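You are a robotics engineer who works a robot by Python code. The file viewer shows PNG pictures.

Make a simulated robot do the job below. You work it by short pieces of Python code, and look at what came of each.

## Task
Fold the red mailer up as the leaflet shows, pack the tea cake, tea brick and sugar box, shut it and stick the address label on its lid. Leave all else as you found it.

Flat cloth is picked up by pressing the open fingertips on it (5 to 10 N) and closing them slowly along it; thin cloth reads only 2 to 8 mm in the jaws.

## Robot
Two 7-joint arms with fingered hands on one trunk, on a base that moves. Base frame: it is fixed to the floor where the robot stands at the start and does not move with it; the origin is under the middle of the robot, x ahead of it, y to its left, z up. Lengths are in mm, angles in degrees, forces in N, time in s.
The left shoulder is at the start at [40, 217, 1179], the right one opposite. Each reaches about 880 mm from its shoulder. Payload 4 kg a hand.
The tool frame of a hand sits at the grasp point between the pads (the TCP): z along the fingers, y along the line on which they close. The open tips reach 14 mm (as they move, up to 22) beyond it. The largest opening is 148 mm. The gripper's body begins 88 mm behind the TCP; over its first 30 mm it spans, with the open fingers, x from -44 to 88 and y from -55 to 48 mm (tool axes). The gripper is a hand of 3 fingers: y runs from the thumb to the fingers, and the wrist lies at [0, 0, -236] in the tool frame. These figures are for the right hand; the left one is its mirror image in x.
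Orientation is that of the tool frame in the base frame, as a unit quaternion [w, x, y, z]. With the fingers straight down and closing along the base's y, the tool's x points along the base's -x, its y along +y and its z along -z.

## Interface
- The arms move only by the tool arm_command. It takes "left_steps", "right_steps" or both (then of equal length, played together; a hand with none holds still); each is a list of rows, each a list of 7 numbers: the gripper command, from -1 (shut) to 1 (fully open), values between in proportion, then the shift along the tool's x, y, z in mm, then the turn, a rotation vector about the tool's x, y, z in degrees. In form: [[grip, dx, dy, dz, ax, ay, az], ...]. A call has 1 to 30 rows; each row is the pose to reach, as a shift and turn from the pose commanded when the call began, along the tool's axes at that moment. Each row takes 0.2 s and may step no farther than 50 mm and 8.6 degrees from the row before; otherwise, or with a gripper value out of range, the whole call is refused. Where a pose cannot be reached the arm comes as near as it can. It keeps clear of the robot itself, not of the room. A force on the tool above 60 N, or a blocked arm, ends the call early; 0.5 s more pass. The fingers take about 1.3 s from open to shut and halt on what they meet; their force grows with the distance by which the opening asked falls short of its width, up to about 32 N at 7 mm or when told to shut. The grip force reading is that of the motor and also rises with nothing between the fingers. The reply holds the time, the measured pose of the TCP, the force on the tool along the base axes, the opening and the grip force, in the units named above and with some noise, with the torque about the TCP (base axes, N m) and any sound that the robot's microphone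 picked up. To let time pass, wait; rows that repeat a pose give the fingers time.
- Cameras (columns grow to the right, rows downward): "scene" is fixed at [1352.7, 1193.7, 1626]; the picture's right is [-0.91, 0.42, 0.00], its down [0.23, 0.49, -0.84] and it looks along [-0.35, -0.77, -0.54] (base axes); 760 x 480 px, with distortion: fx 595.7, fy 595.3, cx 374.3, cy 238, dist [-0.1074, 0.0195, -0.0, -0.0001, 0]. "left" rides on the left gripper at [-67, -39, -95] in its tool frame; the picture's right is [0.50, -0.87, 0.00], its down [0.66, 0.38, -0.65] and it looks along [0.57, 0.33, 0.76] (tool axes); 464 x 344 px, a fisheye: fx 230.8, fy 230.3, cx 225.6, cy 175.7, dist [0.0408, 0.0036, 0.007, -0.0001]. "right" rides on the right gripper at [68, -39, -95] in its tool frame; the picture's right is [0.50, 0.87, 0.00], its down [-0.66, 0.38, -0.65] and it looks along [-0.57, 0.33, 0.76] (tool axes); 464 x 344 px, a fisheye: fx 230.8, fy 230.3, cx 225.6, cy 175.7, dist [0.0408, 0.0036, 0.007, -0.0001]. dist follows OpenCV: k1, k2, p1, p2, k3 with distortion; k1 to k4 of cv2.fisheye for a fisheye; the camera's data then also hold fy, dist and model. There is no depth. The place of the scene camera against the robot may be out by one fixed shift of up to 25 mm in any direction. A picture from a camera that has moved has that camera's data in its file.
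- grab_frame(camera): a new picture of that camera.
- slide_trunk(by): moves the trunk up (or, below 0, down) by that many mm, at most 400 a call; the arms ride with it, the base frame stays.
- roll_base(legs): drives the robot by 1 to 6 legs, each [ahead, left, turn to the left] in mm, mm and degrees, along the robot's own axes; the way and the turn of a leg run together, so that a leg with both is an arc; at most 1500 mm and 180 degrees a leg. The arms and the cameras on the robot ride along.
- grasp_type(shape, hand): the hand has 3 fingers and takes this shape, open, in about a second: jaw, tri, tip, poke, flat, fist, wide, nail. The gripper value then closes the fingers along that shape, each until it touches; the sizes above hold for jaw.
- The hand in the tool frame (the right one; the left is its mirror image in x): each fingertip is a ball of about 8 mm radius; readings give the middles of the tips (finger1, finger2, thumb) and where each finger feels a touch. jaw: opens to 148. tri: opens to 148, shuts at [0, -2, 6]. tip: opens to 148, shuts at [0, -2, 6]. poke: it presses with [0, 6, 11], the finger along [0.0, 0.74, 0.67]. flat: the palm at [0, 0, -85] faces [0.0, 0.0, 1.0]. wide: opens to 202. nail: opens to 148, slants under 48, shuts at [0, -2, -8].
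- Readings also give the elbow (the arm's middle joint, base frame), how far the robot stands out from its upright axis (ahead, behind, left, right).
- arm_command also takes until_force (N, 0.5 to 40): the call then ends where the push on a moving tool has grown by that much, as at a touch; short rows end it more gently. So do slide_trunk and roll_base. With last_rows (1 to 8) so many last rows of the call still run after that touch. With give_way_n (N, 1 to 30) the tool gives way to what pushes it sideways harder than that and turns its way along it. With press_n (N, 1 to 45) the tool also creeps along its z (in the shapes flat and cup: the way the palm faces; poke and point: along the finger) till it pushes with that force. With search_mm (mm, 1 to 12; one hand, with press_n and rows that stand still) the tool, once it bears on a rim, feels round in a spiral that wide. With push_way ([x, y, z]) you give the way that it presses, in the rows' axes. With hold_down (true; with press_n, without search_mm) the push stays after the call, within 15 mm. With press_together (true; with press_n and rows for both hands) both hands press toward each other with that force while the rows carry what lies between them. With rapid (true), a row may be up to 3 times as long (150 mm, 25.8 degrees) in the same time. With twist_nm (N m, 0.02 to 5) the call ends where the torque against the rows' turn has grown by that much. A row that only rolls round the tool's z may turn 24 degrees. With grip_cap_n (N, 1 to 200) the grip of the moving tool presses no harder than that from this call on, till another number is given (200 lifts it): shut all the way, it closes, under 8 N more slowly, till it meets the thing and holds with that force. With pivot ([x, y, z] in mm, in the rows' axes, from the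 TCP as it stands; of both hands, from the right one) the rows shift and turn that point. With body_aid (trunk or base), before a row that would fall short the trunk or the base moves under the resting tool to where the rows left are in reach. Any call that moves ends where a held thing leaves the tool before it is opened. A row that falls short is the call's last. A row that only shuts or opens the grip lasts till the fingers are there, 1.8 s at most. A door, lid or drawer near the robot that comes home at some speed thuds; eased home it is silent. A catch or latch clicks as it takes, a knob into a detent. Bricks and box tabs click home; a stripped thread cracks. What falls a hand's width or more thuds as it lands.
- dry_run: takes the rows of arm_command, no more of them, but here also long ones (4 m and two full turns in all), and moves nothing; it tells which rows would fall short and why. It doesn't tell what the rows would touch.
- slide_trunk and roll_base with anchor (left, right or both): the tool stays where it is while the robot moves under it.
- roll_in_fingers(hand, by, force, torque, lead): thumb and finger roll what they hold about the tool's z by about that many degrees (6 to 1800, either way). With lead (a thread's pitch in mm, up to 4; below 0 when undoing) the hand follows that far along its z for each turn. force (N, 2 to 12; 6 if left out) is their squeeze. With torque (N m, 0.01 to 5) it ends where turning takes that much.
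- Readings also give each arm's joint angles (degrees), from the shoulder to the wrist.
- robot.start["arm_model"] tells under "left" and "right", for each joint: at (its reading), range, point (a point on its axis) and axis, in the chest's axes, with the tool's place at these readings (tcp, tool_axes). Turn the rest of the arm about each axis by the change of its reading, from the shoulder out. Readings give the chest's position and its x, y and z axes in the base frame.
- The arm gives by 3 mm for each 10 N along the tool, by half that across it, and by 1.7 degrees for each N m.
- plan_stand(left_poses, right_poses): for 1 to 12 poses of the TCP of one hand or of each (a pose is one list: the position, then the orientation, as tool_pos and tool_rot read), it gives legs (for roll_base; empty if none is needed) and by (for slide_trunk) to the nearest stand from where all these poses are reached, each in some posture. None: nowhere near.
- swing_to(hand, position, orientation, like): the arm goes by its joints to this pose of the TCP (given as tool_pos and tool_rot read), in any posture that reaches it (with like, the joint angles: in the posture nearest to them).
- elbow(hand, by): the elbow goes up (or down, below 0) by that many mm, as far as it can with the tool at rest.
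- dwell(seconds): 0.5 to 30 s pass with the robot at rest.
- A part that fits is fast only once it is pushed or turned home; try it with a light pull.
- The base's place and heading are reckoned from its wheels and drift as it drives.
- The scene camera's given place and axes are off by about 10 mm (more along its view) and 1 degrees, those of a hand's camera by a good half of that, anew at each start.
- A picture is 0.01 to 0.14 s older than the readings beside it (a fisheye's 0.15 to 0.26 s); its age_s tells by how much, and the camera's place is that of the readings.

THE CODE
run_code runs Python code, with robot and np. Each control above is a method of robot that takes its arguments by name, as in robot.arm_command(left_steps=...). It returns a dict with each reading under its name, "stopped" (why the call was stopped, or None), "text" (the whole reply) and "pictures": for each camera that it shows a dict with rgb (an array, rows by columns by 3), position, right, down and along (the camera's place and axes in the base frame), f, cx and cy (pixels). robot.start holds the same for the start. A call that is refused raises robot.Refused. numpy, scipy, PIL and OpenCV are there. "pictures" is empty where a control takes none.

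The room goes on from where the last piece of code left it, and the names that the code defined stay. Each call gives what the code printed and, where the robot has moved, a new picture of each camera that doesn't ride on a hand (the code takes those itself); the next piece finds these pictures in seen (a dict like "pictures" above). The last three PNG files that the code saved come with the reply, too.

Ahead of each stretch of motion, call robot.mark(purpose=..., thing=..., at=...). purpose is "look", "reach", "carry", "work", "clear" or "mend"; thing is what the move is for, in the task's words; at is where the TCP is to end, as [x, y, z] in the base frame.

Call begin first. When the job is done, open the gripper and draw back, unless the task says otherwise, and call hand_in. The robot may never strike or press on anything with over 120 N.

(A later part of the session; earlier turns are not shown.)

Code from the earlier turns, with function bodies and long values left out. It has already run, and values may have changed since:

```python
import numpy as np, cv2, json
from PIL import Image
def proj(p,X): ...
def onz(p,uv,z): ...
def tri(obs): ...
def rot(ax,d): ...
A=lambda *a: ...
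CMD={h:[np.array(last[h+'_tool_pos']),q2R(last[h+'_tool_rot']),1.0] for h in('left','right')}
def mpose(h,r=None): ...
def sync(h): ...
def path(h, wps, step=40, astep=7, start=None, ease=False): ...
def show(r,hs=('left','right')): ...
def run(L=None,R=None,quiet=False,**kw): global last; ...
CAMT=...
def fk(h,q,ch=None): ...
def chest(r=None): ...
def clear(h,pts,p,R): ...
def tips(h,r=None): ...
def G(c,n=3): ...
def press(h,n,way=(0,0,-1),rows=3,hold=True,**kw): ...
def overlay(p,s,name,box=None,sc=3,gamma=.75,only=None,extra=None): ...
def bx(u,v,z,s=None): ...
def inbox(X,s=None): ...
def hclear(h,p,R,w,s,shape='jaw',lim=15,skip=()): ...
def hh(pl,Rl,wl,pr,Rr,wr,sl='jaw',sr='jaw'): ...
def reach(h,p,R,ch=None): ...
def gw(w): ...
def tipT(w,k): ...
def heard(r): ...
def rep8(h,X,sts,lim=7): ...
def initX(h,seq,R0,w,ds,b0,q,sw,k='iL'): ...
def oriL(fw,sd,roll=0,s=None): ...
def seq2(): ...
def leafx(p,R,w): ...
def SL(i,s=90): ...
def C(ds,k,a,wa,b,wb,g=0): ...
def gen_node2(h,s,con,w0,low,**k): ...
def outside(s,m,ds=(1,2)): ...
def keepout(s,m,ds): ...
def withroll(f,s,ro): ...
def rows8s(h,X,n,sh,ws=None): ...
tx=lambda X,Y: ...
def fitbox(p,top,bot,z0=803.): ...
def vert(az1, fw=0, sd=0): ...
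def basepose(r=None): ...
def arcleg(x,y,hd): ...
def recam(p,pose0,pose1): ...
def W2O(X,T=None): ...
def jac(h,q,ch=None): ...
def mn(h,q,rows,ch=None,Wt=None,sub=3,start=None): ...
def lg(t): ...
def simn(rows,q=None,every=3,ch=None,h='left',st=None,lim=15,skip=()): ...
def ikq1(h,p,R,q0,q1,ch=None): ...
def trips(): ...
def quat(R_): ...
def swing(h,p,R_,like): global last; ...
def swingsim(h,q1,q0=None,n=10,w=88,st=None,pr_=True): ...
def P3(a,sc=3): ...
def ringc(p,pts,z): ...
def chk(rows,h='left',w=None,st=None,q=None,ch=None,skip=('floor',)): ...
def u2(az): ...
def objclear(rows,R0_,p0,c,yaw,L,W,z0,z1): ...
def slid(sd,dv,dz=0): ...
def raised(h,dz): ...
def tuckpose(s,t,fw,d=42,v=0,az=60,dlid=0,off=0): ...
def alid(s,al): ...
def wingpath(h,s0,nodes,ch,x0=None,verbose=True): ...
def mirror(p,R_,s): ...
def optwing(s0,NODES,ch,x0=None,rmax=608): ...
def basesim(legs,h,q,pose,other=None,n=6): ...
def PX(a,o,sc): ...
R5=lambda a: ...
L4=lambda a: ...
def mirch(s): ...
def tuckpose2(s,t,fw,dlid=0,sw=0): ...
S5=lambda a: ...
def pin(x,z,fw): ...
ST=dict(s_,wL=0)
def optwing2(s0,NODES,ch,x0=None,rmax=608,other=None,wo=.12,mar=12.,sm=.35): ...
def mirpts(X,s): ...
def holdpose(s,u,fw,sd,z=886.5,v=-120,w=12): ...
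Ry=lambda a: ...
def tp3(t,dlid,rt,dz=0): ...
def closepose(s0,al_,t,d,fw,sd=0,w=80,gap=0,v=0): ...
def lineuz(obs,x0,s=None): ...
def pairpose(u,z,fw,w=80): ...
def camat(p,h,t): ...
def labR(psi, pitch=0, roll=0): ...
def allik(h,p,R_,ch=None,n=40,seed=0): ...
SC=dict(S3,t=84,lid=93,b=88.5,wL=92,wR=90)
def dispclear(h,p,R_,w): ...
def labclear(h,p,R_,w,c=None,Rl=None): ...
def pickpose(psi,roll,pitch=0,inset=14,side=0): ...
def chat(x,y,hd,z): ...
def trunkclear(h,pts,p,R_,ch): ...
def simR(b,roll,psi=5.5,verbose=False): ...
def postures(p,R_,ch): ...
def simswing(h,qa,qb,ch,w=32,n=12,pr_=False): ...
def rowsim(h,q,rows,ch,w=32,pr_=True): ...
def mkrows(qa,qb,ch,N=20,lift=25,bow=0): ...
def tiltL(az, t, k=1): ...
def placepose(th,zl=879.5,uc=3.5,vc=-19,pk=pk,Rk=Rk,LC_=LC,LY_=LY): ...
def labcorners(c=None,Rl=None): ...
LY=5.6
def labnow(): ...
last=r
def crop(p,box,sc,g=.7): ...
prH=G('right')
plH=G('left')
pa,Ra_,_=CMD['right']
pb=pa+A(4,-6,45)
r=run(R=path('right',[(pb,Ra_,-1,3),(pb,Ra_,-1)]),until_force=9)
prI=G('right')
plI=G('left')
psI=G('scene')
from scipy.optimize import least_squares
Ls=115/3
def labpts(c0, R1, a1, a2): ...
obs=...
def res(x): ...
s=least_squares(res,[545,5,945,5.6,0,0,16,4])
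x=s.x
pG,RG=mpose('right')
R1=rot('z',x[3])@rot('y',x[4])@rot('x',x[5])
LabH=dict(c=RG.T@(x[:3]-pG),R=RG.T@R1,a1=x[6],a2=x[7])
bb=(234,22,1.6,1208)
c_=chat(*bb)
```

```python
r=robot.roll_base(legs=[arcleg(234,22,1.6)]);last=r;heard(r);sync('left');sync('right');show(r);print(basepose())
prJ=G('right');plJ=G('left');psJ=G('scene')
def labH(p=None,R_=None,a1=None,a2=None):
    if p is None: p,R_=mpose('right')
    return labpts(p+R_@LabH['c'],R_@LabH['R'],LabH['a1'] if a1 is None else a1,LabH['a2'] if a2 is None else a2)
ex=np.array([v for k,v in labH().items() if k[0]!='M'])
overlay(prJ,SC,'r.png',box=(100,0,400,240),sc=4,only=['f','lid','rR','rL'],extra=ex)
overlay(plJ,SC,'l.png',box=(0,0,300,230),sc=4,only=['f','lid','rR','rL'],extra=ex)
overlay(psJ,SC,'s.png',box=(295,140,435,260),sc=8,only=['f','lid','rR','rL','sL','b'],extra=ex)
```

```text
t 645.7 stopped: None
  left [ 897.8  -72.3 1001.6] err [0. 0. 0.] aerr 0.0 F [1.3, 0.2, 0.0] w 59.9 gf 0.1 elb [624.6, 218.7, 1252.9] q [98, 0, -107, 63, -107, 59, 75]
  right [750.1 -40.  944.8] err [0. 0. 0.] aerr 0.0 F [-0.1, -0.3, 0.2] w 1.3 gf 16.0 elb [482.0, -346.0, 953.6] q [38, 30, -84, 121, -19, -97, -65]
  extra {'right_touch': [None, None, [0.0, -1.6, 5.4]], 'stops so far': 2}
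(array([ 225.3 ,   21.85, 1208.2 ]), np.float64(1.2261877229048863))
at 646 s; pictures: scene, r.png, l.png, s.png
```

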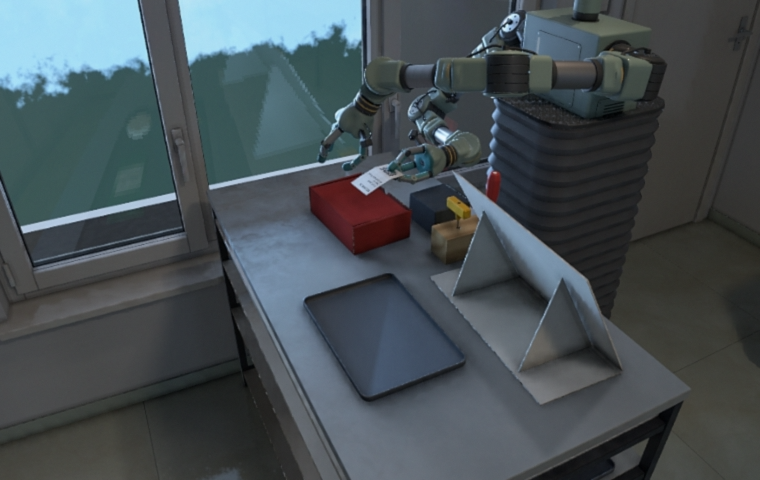

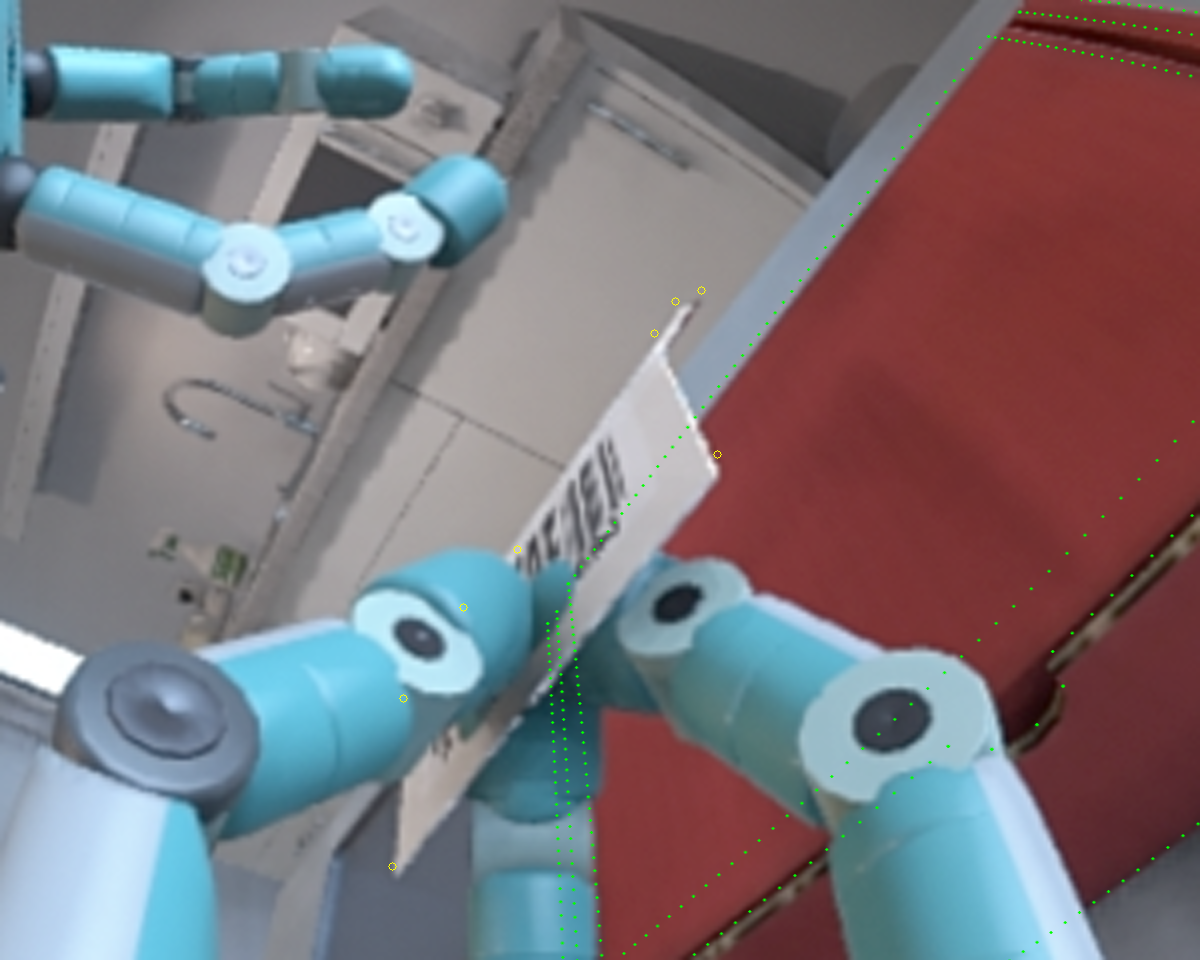

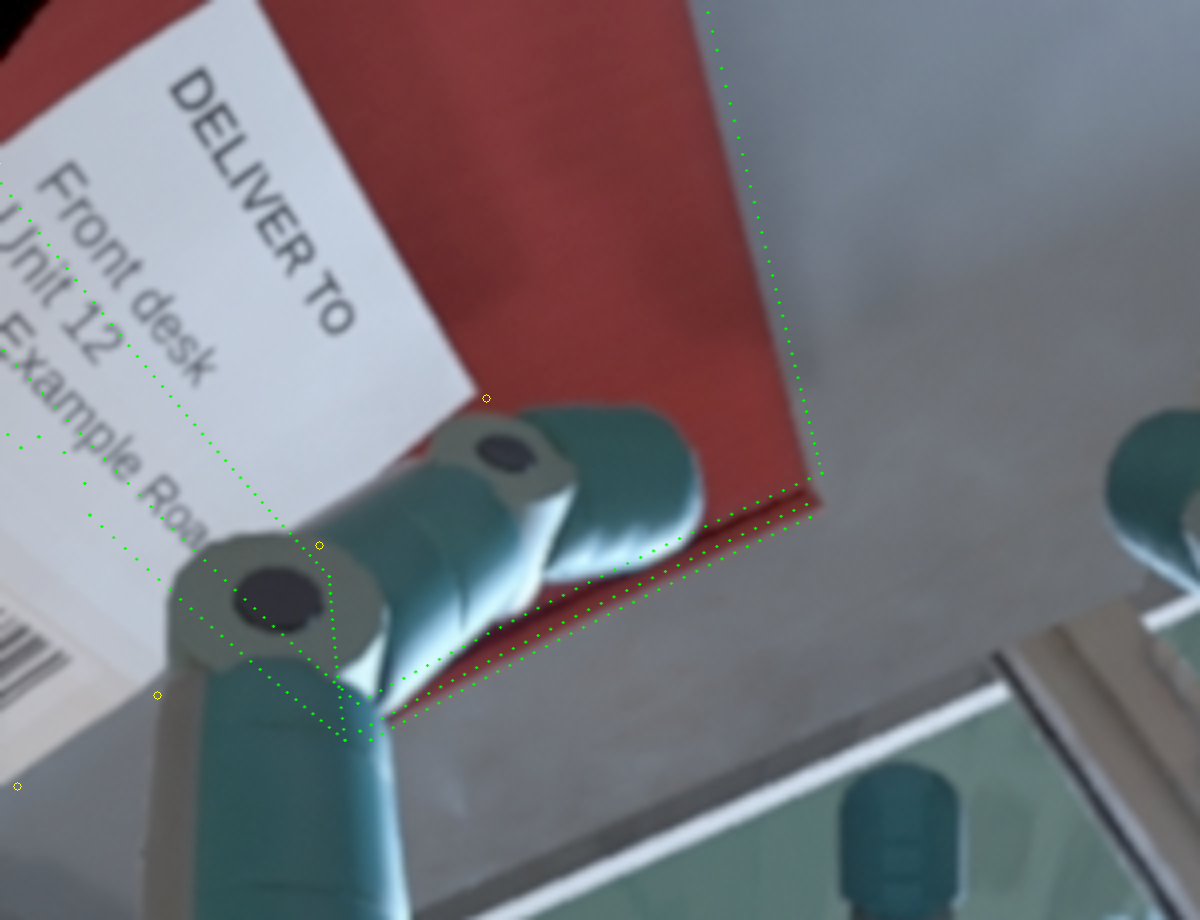

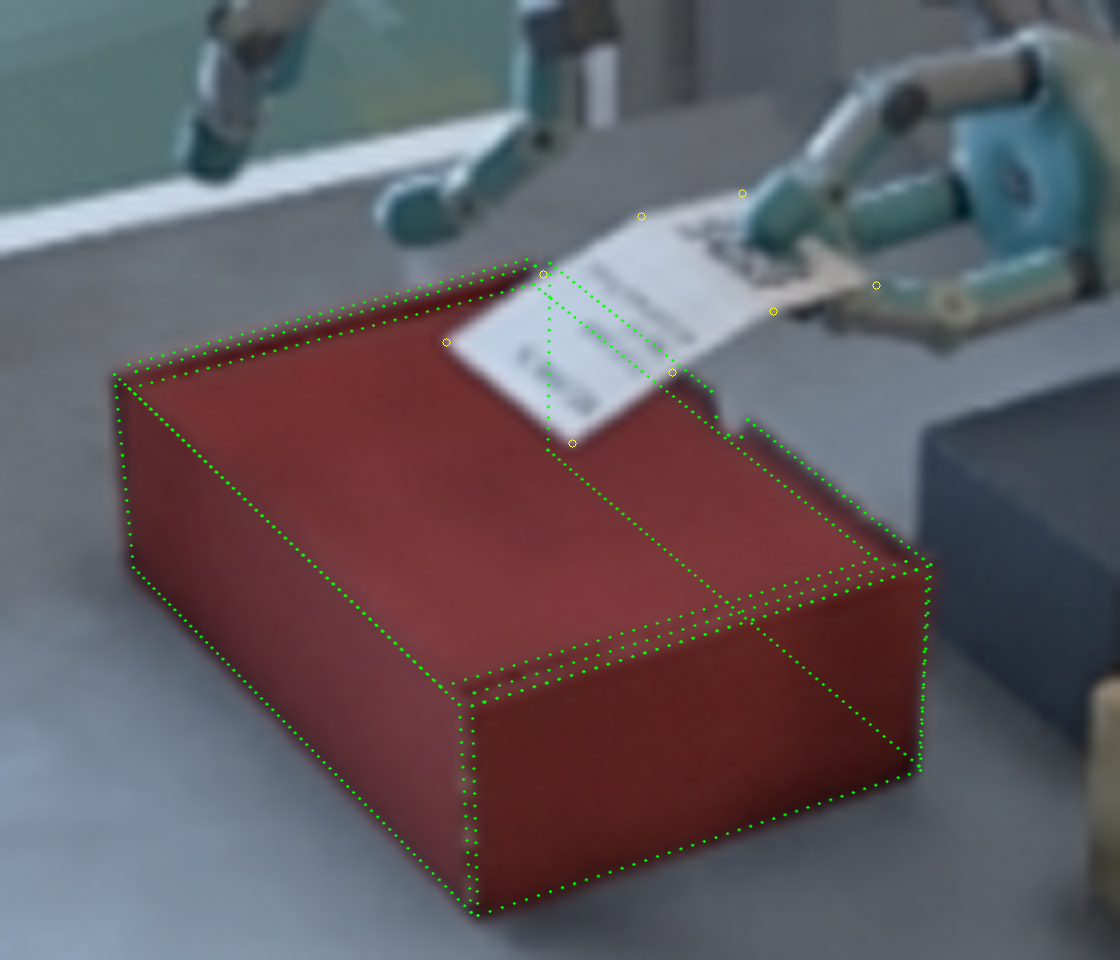

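```python
print('hinge edge L',inbox(onz(plJ,[PX((690,10),(0,0),4),PX((806,487),(0,0),4),PX((822,505),(0,0),4)],879)).round(1))
print('hinge edge R',inbox(onz(prJ,[PX((1004,27),(100,0),4),PX((720,400),(100,0),4),PX((1022,5),(100,0),4)],879)).round(1))
print('notch',inbox(onz(prJ,[PX((1050,668),(100,0),4),PX((1195,515),(100,0),4),PX((700,955),(100,0),4)],876)).round(1))
print(tri([(plJ,PX((822,505),(0,0),4)),(prJ,PX((1024,2),(100,0),4))]),inbox(tri([(plJ,PX((806,487),(0,0),4)),(prJ,PX((1004,27),(100,0),4))])[0]))
UF,VC,ZL=59,-19,878.5
def layR(th1,h,uN):
    R1=rot('z',ST['yaw'])@rot('y',th1);R_=R1@LabH['R'].T;c0=bx(uN,VC,ZL+h);return c0-R_@LabH['c'],R_
for th1,h in[(14,28),(15,28),(16,28),(17,29),(18,28),(20,28)]:
    b=np.degrees(np.arcsin((h-Ls*np.sin(np.radians(th1)))/Ls));uN=UF-Ls*(1+np.cos(np.radians(b))+np.cos(np.radians(th1)))
    p,R_=layR(th1,h,uN);print(th1,h,round(b),round(uN,1),p.round(),[{k:v for k,v in hclear('right',p,R_,w,SC,lim=20,skip=('floor',)).items() if k in('f',)} for w in(2,22)])
pP,RP=layR(17,28,-51)
def pairL(u,z,fw,w=38,v=VC,az=0):
    R_=rot('z',ST['yaw']+az)@vert(120,fw);mid=(tipT(w,0)+tipT(w,1))/2;return bx(u,v,z)-R_@mid,R_
for fw in(25,30,35):
    p,R_=pairL(44,ZL+8,fw);print(fw,p.round(),[inbox(p+R_@tipT(38,k)).round().tolist() for k in range(3)],hh(p,R_,38,pP,RP,2),hh(p,R_,38,pP,RP,22),reach('left',p,R_),inbox(p+R_@CAMT['left'][0]).round())
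```

```text
hinge edge L [[  79.3   28.9  879. ]
 [  77.  -109.9  879. ]
 [  80.2 -119.9  879. ]]
hinge edge R [[  73.6 -111.5  879. ]
 [  70.9   23.2  879. ]
 [  73.2 -119.5  879. ]]
notch [[-85.4  -9.8 876. ]
 [-83.7 -41.2 876. ]
 [-84.4  76.6 876. ]]
(array([ 934.35, -174.33,  875.94]), [array([-0.1, -0.1]), array([-0. , -0.1])]) [  77.47 -112.35  877.13]
14 28 29 -50.0 [799. -82. 904.] [{'f': (10, 'f1.0')}, {'f': (6, 'f1.0')}]
15 28 28 -50.2 [799. -82. 904.] [{'f': (11, 'f1.0')}, {'f': (7, 'f1.0')}]
16 28 27 -50.3 [799. -82. 904.] [{'f': (11, 'f1.0')}, {'f': (8, 'f1.0')}]
17 29 28 -49.9 [799. -82. 905.] [{'f': (13, 'f1.0')}, {'f': (9, 'f1.0')}]
18 28 25 -50.6 [799. -82. 904.] [{'f': (13, 'f1.0')}, {'f': (9, 'f1.1')}]
20 28 23 -50.7 [798. -82. 904.] [{'f': (14, 'f1.0')}, {'f': (10, 'f1.1')}]
25 [896. -74. 898.] [[44.0, -42.0, 886.0], [44.0, 4.0, 886.0], [81.0, -19.0, 904.0]] (30, 'palm', 'f2.1') (23, 'palm', 'f2.1') 631 [  49.   48. 1000.]
30 [895. -74. 899.] [[44.0, -42.0, 886.0], [44.0, 4.0, 886.0], [79.0, -19.0, 907.0]] (20, 'palm', 'f2.1') (13, 'palm', 'f2.1') 618 [  39.   48. 1000.]
35 [894. -74. 899.] [[44.0, -42.0, 886.0], [44.0, 4.0, 886.0], [77.0, -19.0, 910.0]] (11, 'palm', 'f2.1') (3, 'palm', 'f2.1') 605 [  29.   48. 1000.]
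at 646 s; pictures: none, as the robot has not moved
```

```python
UF,VC,ZL=56.5,-20,877.3
SC['x']=ST['x']-2.5;SC['y']=ST['y']-1
pP,RP=layR(17,29,UF-108.6)
pH,_=layR(17,29+33,UF-101)
wL=38;pn,RL=pairL(UF-16,ZL+8,27,wL,VC,-8)
Rr=path('right',[(pH,RP,-1,6),(pH,RP,-1)],step=15)
Lr=path('left',[(pn+A(6,0,52),RL,gw(wL),6)])
print(len(Rr),len(Lr),min(hh(a[0],a[1],50,b[0],b[1],2)[0] for a,b in zip(Lr,Rr)))
chk(Lr+path('left',[(pn,RL,None)],start=Lr[-1]),'left',st=SC,skip=('floor','lid'));chk(Rr+path('right',[(pP,RP,None)],start=Rr[-1]),'right',st=SC,w=2)
print(inbox(labH(pH,RP,16,4.5)['M3']))
r=run(L=Lr,R=Rr)
prK=G('right');plK=G('left');psK=G('scene')
tgt=np.array([bx(UF-a,VC+b,ZL) for a in(0,115) for b in(-39,39)])
overlay(prK,SC,'r.png',box=(100,0,400,240),sc=4,only=['f','lid','rR','rL'],extra=tgt)
overlay(plK,SC,'l.png',box=(0,0,464,344),sc=3,only=['f','lid','rR','rL'],extra=tgt)
overlay(psK,SC,'s.png',box=(295,140,435,260),sc=8,only=['f','lid'],extra=tgt)
```

```text
7 6 36
8 rows {'jl': (7, 7), 'reach': (14, 7), 'b': (18, 7)} end q [91, -15, -121, 45, -110, 64, 48] [ 611.  126. 1197.]
8 rows {'disp': (25, 0), 'jl': (22, 0), 'f': (12, 7), 'lid': (8, 7), 't': (11, 7)} end q [44, 35, -78, 118, 8, -90, -73] [ 501. -375.  987.]
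[ 54.72 -20.   883.88]
t 647.8 stopped: None
  left [900.  -74.7 949.9] err [1.25 1.57 0.95] aerr 0.2 F [-0.9, 0.2, 0.6] w 38.9 gf 0.0 elb [610.5, 132.6, 1235.9] q [97, -14, -119, 49, -108, 68, 46]
  right [807.  -82.2 936.9] err [2.19 0.46 0.24] aerr 0.2 F [-0.4, 0.1, 0.2] w 1.3 gf 15.9 elb [510.4, -374.1, 1001.1] q [47, 35, -75, 121, 14, -93, -75]
  extra {'right_touch': [None, None, [-0.2, -2.4, 6.2]], "left joints allow a turn about the tool's z of": [210.0, -130.0], "right joints allow a turn about the tool's z of": [160.0, -160.0], 'stops so far': 2}
at 648 s; pictures: scene, r.png, l.png, s.png
```

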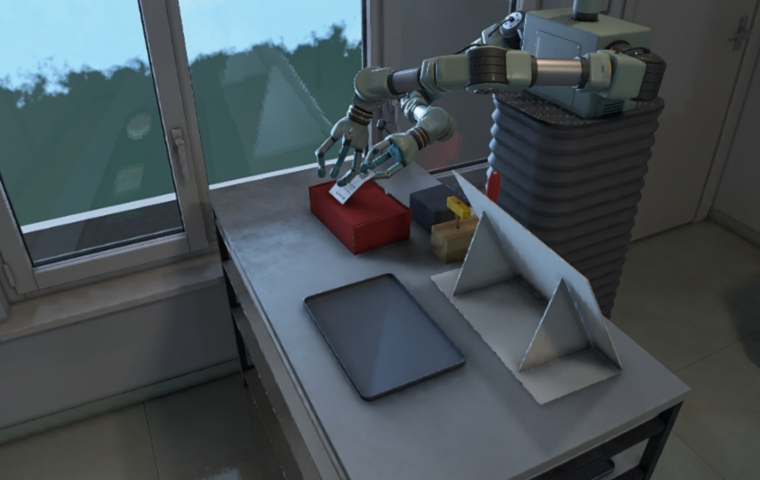

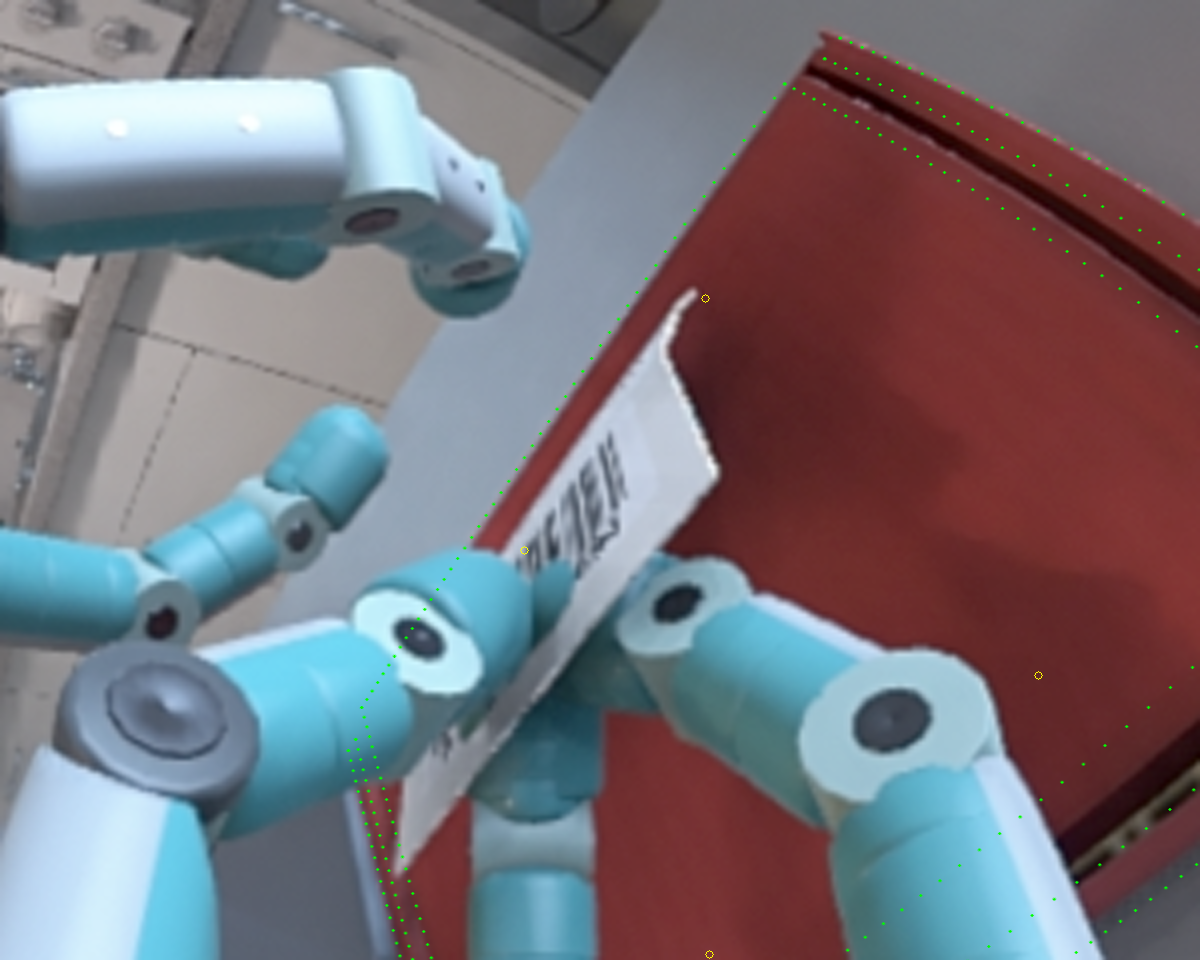

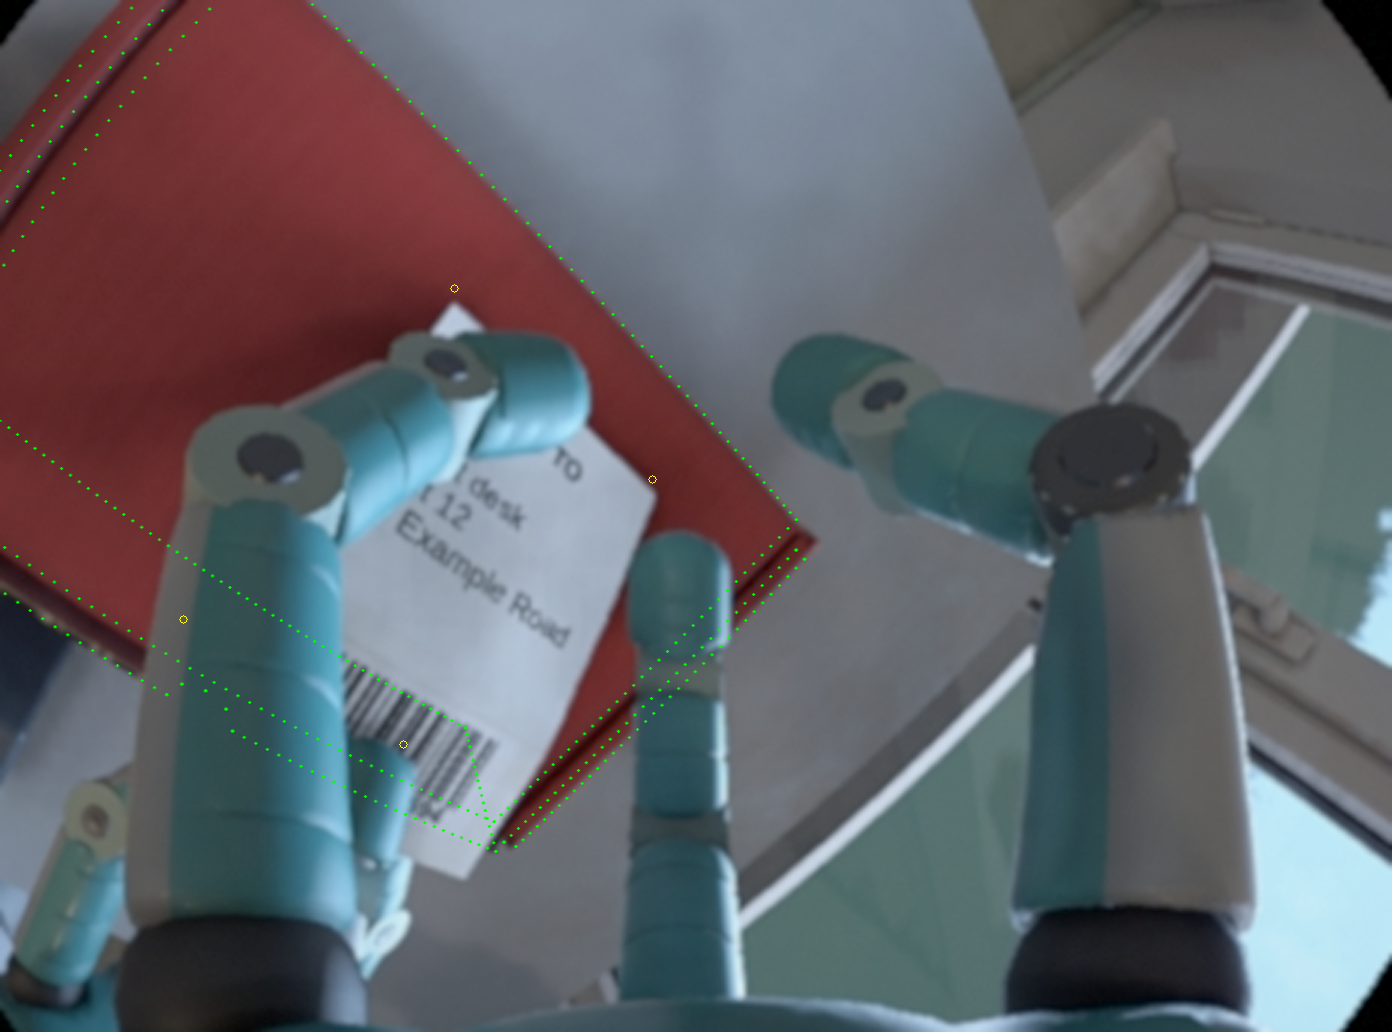

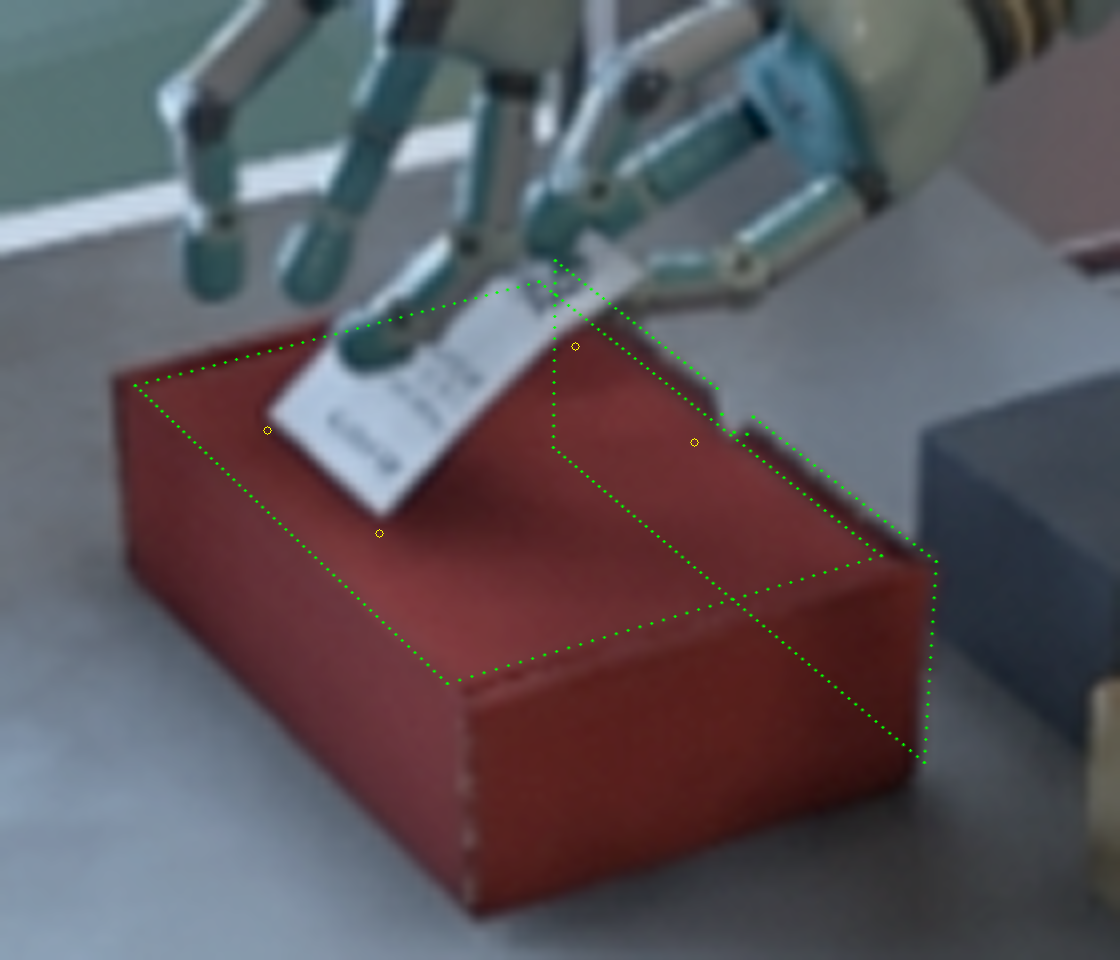

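```python
Rr=[(layR(17,h,UF-a)[0],RP,-1) for h,a in[(55,101.5),(47,104.5),(38,107.5),(29,109.3),(29,109.3)]]
Lr=path('left',[(pn+A(0,0,14),RL,gw(wL),4)])
r=run(L=Lr,R=Rr)
plL=G('left');psL=G('scene')
overlay(plL,SC,'l0.png',box=(0,0,464,344),sc=2,only=['lid'],extra=tgt)
print(inbox(tips('left')).round(1))
```

```text
t 649.1 stopped: None
  left [894.5 -76.6 913.3] err [ 1.75 -0.33  2.35] aerr 0.2 F [0.7, 0.0, 0.0] w 39.0 gf 0.1 elb [610.2, 132.6, 1216.0] q [93, -14, -121, 49, -110, 65, 50]
  right [798.9 -82.3 903.2] err [ 2.34  1.22 -0.46] aerr 0.2 F [0.4, -0.5, -0.4] w 1.3 gf 16.0 elb [496.5, -373.7, 985.9] q [44, 35, -77, 119, 8, -90, -73]
  extra {'right_touch': [None, None, [-0.2, -2.3, 5.2]], "left joints allow a turn about the tool's z of": [220.0, -130.0], "right joints allow a turn about the tool's z of": [160.0, -160.0], 'stops so far': 2}
[[ 46.2   2.4 901.1]
 [ 39.8 -43.3 902.1]
 [ 78.5 -26.1 920. ]]
at 649 s; pictures: scene, l0.png
```

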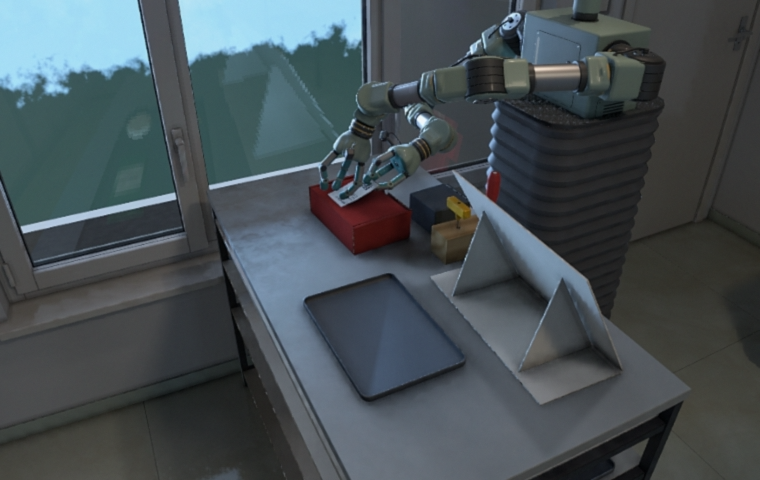

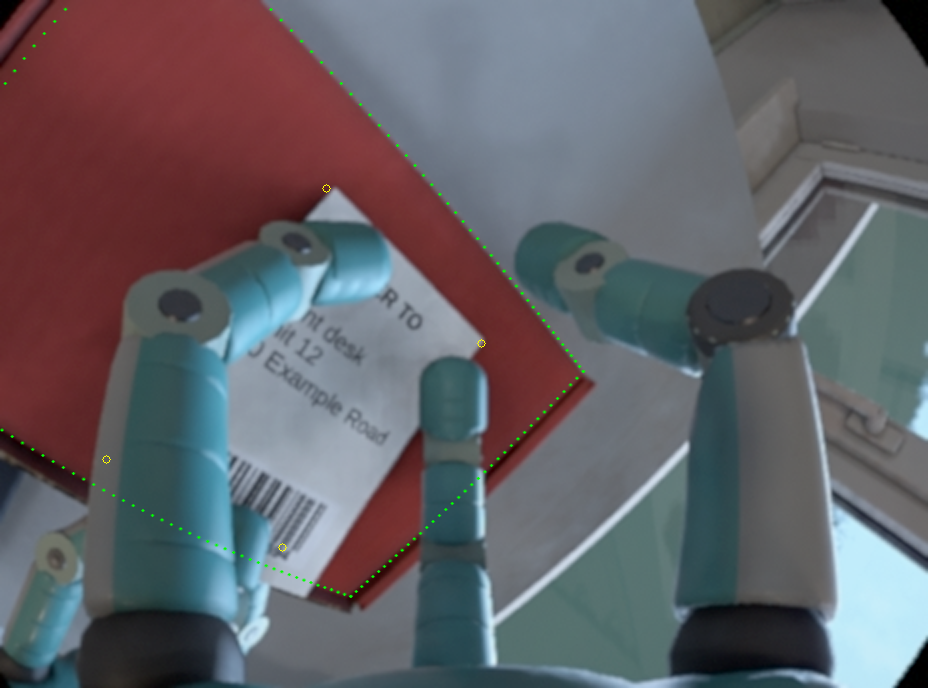

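```python
robot.mark(purpose='work',thing='address label',at=pn.tolist())
r=press('left',6,rows=8)
print(inbox(tips('left')).round(1));show(r,('right',))
plL=G('left');psL=G('scene');prL=G('right')
overlay(plL,SC,'l0.png',box=(0,0,464,344),sc=2,only=['lid'],extra=tgt)
overlay(prL,SC,'r.png',box=(100,0,400,240),sc=3,only=['f','lid'],extra=tgt)
overlay(psL,SC,'s.png',box=(295,140,435,260),sc=8,only=['f'],extra=tgt)
```

```text
!! {'left_still pressing with': 6} 
t 651.1 stopped: None
  left [894.6 -76.7 897.4] err [  0.1  -0.1 -15.9] aerr 0.0 F [-1.4, 0.0, 6.5] w 39.4 gf 0.0 elb [612.3, 129.0, 1200.7] q [91, -15, -121, 47, -111, 64, 50]
  extra {'left_mean force': [-0.59, 0.28, 1.86], 'left_still pressing with': 6, 'left_touch': [[-20.2, 15.8, 14.1], [18.9, 16.0, 14.8], None], 'right_mean force': [0.42, 0.1, -0.34], 'right_touch': [None, None, [0.3, -1.9, 5.2]], "left joints allow a turn about the tool's z of": [220.0, -130.0], 'stops so far': 2}
[[ 45.6   1.3 887.7]
 [ 40.2 -43.2 887.6]
 [ 78.6 -26.3 904.1]]
t 651.1 stopped: None
  right [798.9 -82.1 902.9] err [ 2.34  1.42 -0.76] aerr 0.2 F [1.3, -0.1, -0.8] w 1.3 gf 15.7 elb [496.5, -373.7, 985.9] q [44, 35, -77, 119, 8, -90, -73]
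  extra {'left_mean force': [-0.59, 0.28, 1.86], 'left_still pressing with': 6, 'left_touch': [[-20.2, 15.8, 14.1], [18.9, 16.0, 14.8], None], 'right_mean force': [0.42, 0.1, -0.34], 'right_touch': [None, None, [0.3, -1.9, 5.2]], "left joints allow a turn about the tool's z of": [220.0, -130.0], 'stops so far': 2}
at 651 s; pictures: scene, l0.png, r.png, s.png
```

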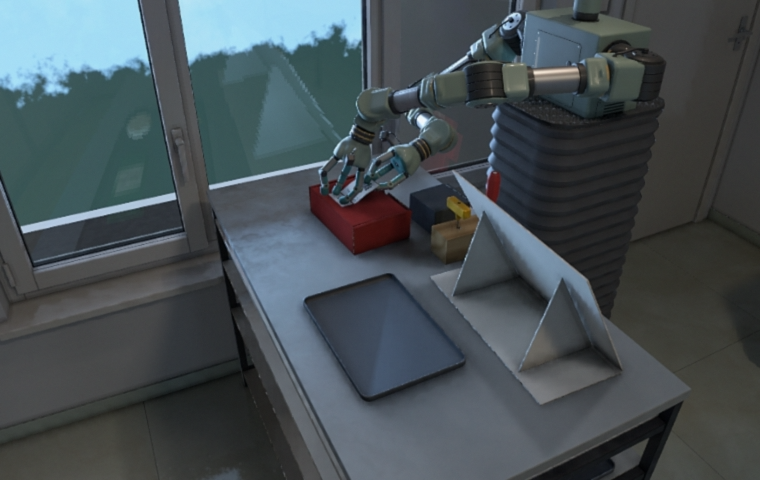

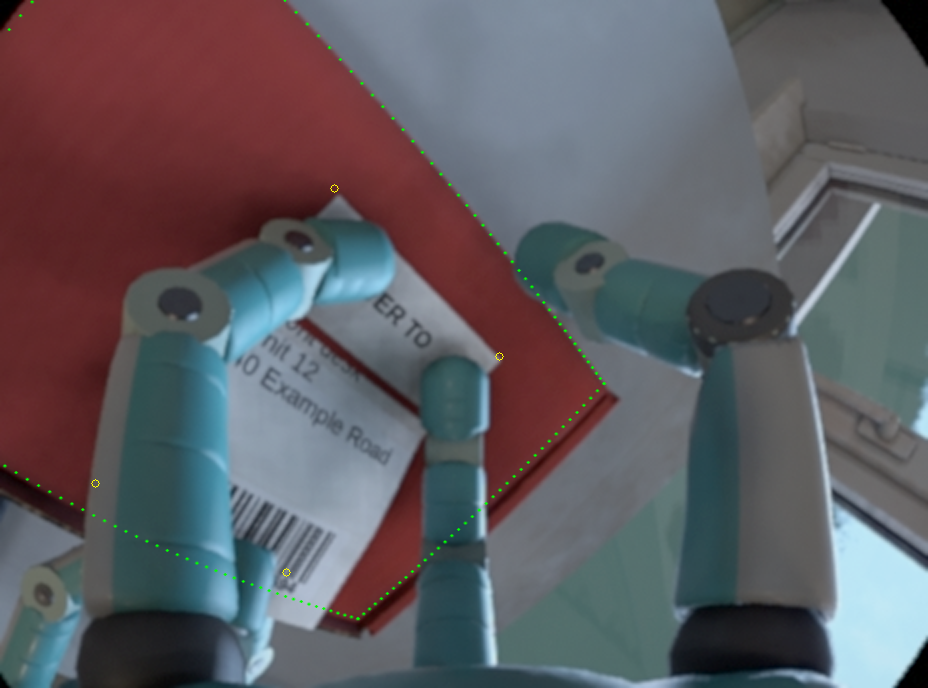

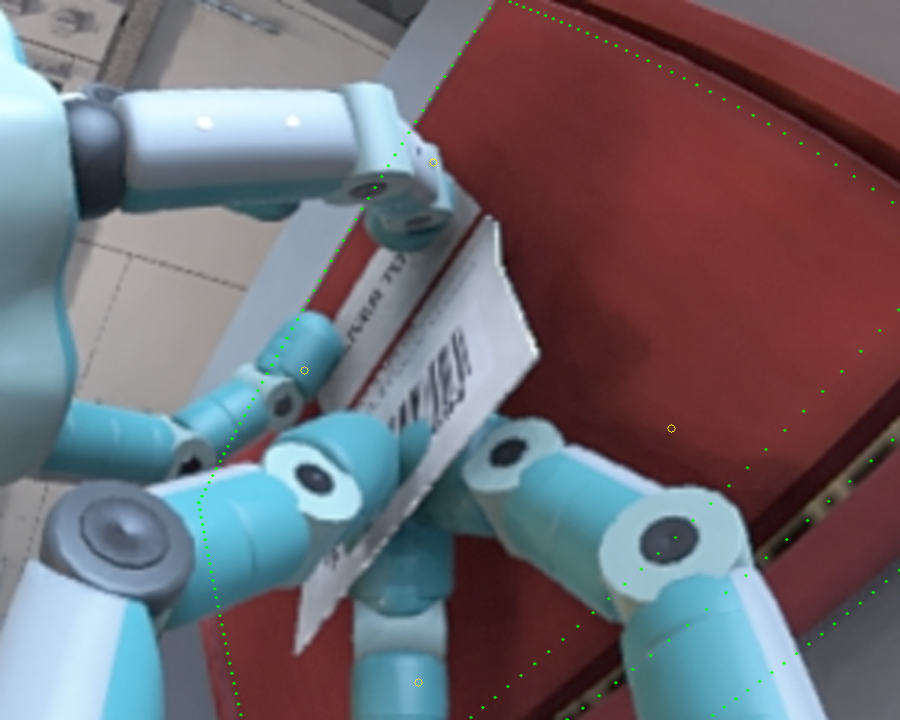

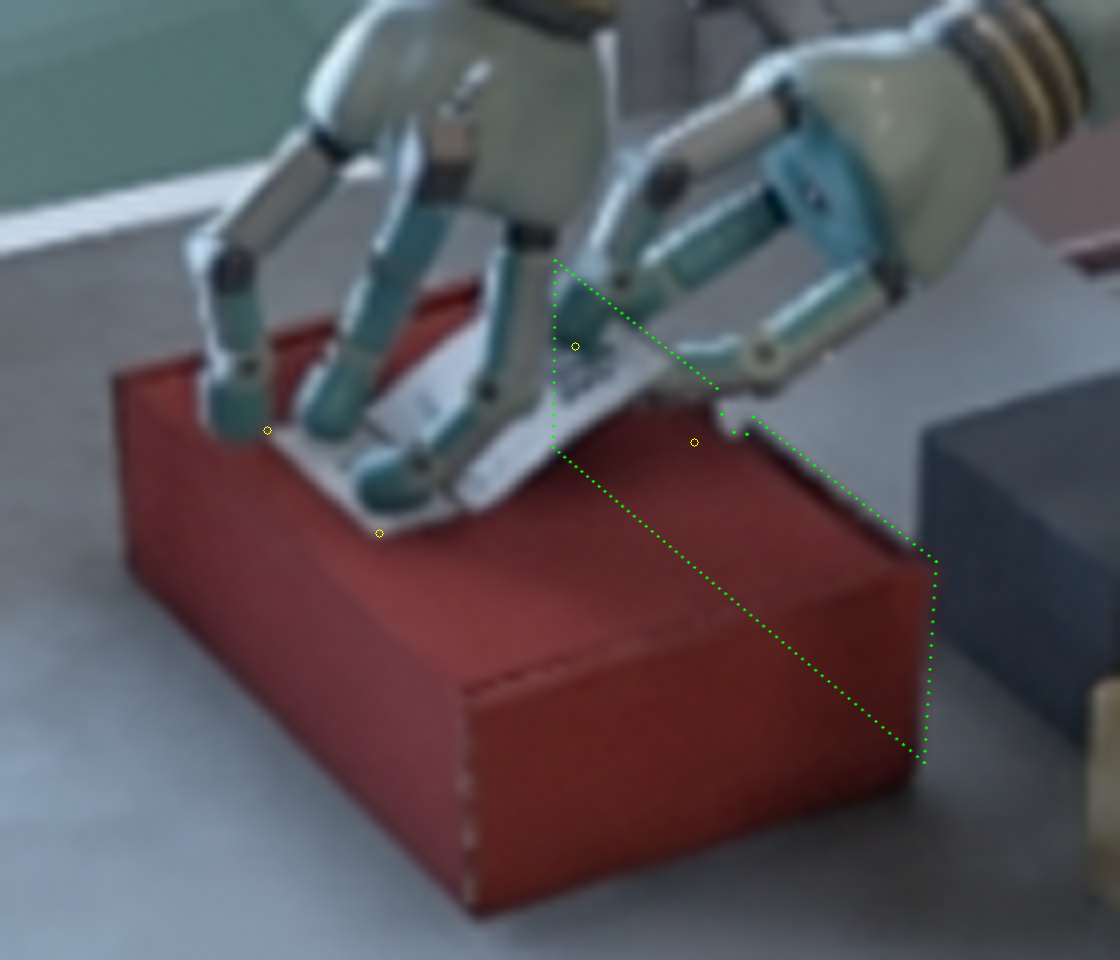

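```python
pa,Ra_,_=CMD['right'];ub=u2(ST['yaw'])
pE=A(752,-195,935)
R1_=[(pa-2*ub,Ra_,gw(22)),(pa-2*ub,Ra_,gw(22))]
R2_=path('right',[(pa-32*ub+A(0,0,4),Ra_,gw(24),4)],start=R1_[-1])
R3_=path('right',[(pa-44*ub+A(0,-25,14),Ra_,gw(30),2),(pE,rot('z',14)@Ra_,gw(60))],start=R2_[-1],step=30)
chk(R1_+R2_,'right',st=SC);chk(R1_+R2_+R3_,'right',st=SC)
print(rowsim('right',np.array(last['right_joint angles']),R1_+R2_+R3_,chest(),w=40,pr_=False))
print([hh(*mpose('left'),39,p,R_,(g+1)*74)[0] for p,R_,g in R1_+R2_+R3_])
for u in(0,-40):
    p,R_=pairL(u,885,27,wL,VC,-8);print(hh(p,R_,wL,*R3_[-1][:2],60))
```

```text
6 rows {'disp': (32, 0), 'f': (8, 0), 'lid': (5, 0), 't': (7, 0), 'jl': (20, 5)} end q [41, 36, -77, 124, 8, -95, -72] [ 484. -382.  977.]
11 rows {'disp': (32, 0), 'win': (-16, 10), 'f': (8, 0), 'lid': (5, 0), 't': (7, 0), 'jl': (14, 8)} end q [48, 64, -82, 128, -3, -54, -78] [ 417. -509. 1087.]
({'win': -16, 'disp': 17, 'tab': 80, 'lab': 37, 'trunk': 61, 'sd': 203}, array([ 47.66,  64.25, -81.8 , 128.24,  -3.19, -54.05, -78.25]))
[21, 21, 25, 30, 35, 40, 45, 50, 56, 69, 85]
(60, 'f0.0', 'tip1')
(27, 'f0.0', 'tip1')
at 651 s; pictures: none, as the robot has not moved
```

```python
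for pE,yw in[(A(748,-175,925),-6),(A(740,-160,925),-6),(A(750,-190,920),-12),(A(735,-150,930),-4)]:
    R3_=path('right',[(pa-44*ub+A(0,-22,12),Ra_,gw(30),2),(pE,rot('z',yw)@Ra_,gw(44))],start=R2_[-1],step=30)
    w_,q_=rowsim('right',np.array(last['right_joint angles']),R1_+R2_+R3_,chest(),w=44,pr_=False)
    print(pE,w_,q_.round(),fk('right',q_)[2][3].round(),[hh(*pairL(u,z,27,wL,VC,-8),wL,*R3_[-1][:2],44)[0] for u,z in((0,885),(-40,885),(-40,900))])
```

```text
[ 748. -175.  925.] {'win': 50, 'disp': 16, 'tab': 79, 'lab': 36, 'trunk': 61, 'sd': 203} [ 38.  48. -73. 131.   9. -97. -69.] [ 447. -442. 1004.] [47, 12, 21]
[ 740. -160.  925.] {'win': 62, 'disp': 16, 'tab': 79, 'lab': 36, 'trunk': 53, 'sd': 203} [  37.   45.  -73.  133.   10. -100.  -69.] [ 450. -430.  992.] [43, 12, 17]
[ 750. -190.  920.] {'win': 60, 'disp': 16, 'tab': 79, 'lab': 36, 'trunk': 61, 'sd': 203} [  36.   45.  -70.  130.   11. -103.  -66.] [ 444. -432.  990.] [51, 23, 31]
[ 735. -150.  930.] {'win': 63, 'disp': 16, 'tab': 79, 'lab': 36, 'trunk': 48, 'sd': 203} [  38.   45.  -74.  134.   10. -100.  -70.] [ 452. -429.  993.] [40, 13, 10]
at 651 s; pictures: none, as the robot has not moved
```

```python
pE=A(750,-208,922);RE=rot('z',-14)@Ra_
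robot.mark(purpose='clear',thing='address label',at=pE.tolist())
r=run(R=R1_+R2_,until_force=6)
print(last['right_fingertips']);show(r,('left',))
plL=G('left');psL=G('scene');prL=G('right')
overlay(plL,SC,'l0.png',box=(0,0,464,344),sc=2,only=['lid'],extra=tgt)
overlay(prL,SC,'r.png',box=(100,0,400,240),sc=3,only=['f','lid'],extra=tgt)
overlay(psL,SC,'s.png',box=(295,140,435,260),sc=8,only=['f'],extra=tgt)
```

```text
!! {'left_still pressing with': 6} 
t 653.3 stopped: None
  right [766.3 -88.2 908.3] err [ 1.57 -1.39  0.64] aerr 0.2 F [-1.0, -0.6, -0.4] w 22.5 gf 0.0 elb [481.9, -382.5, 977.5] q [40, 36, -77, 125, 7, -95, -73]
  extra {'left_still pressing with': 6, 'left_touch': [[-21.3, 17.4, 15.2], [19.6, 18.1, 15.5], None], "right joints allow a turn about the tool's z of": [170.0, -170.0], 'stops so far': 2}
[[17.7, 10.4, 6.2], [-17.0, 10.0, 5.4], [0.2, -19.4, 5.3]]
t 653.3 stopped: None
  left [892.4 -77.6 899.3] err [-2.2 -0.9  1.9] aerr 0.3 F [-1.6, -1.6, 6.0] w 38.8 gf 0.1 elb [608.1, 130.3, 1203.0] q [91, -15, -121, 47, -111, 64, 50]
  extra {'left_still pressing with': 6, 'left_touch': [[-21.3, 17.4, 15.2], [19.6, 18.1, 15.5], None], "right joints allow a turn about the tool's z of": [170.0, -170.0], 'stops so far': 2}
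at 653 s; pictures: scene, l0.png, r.png, s.png
```

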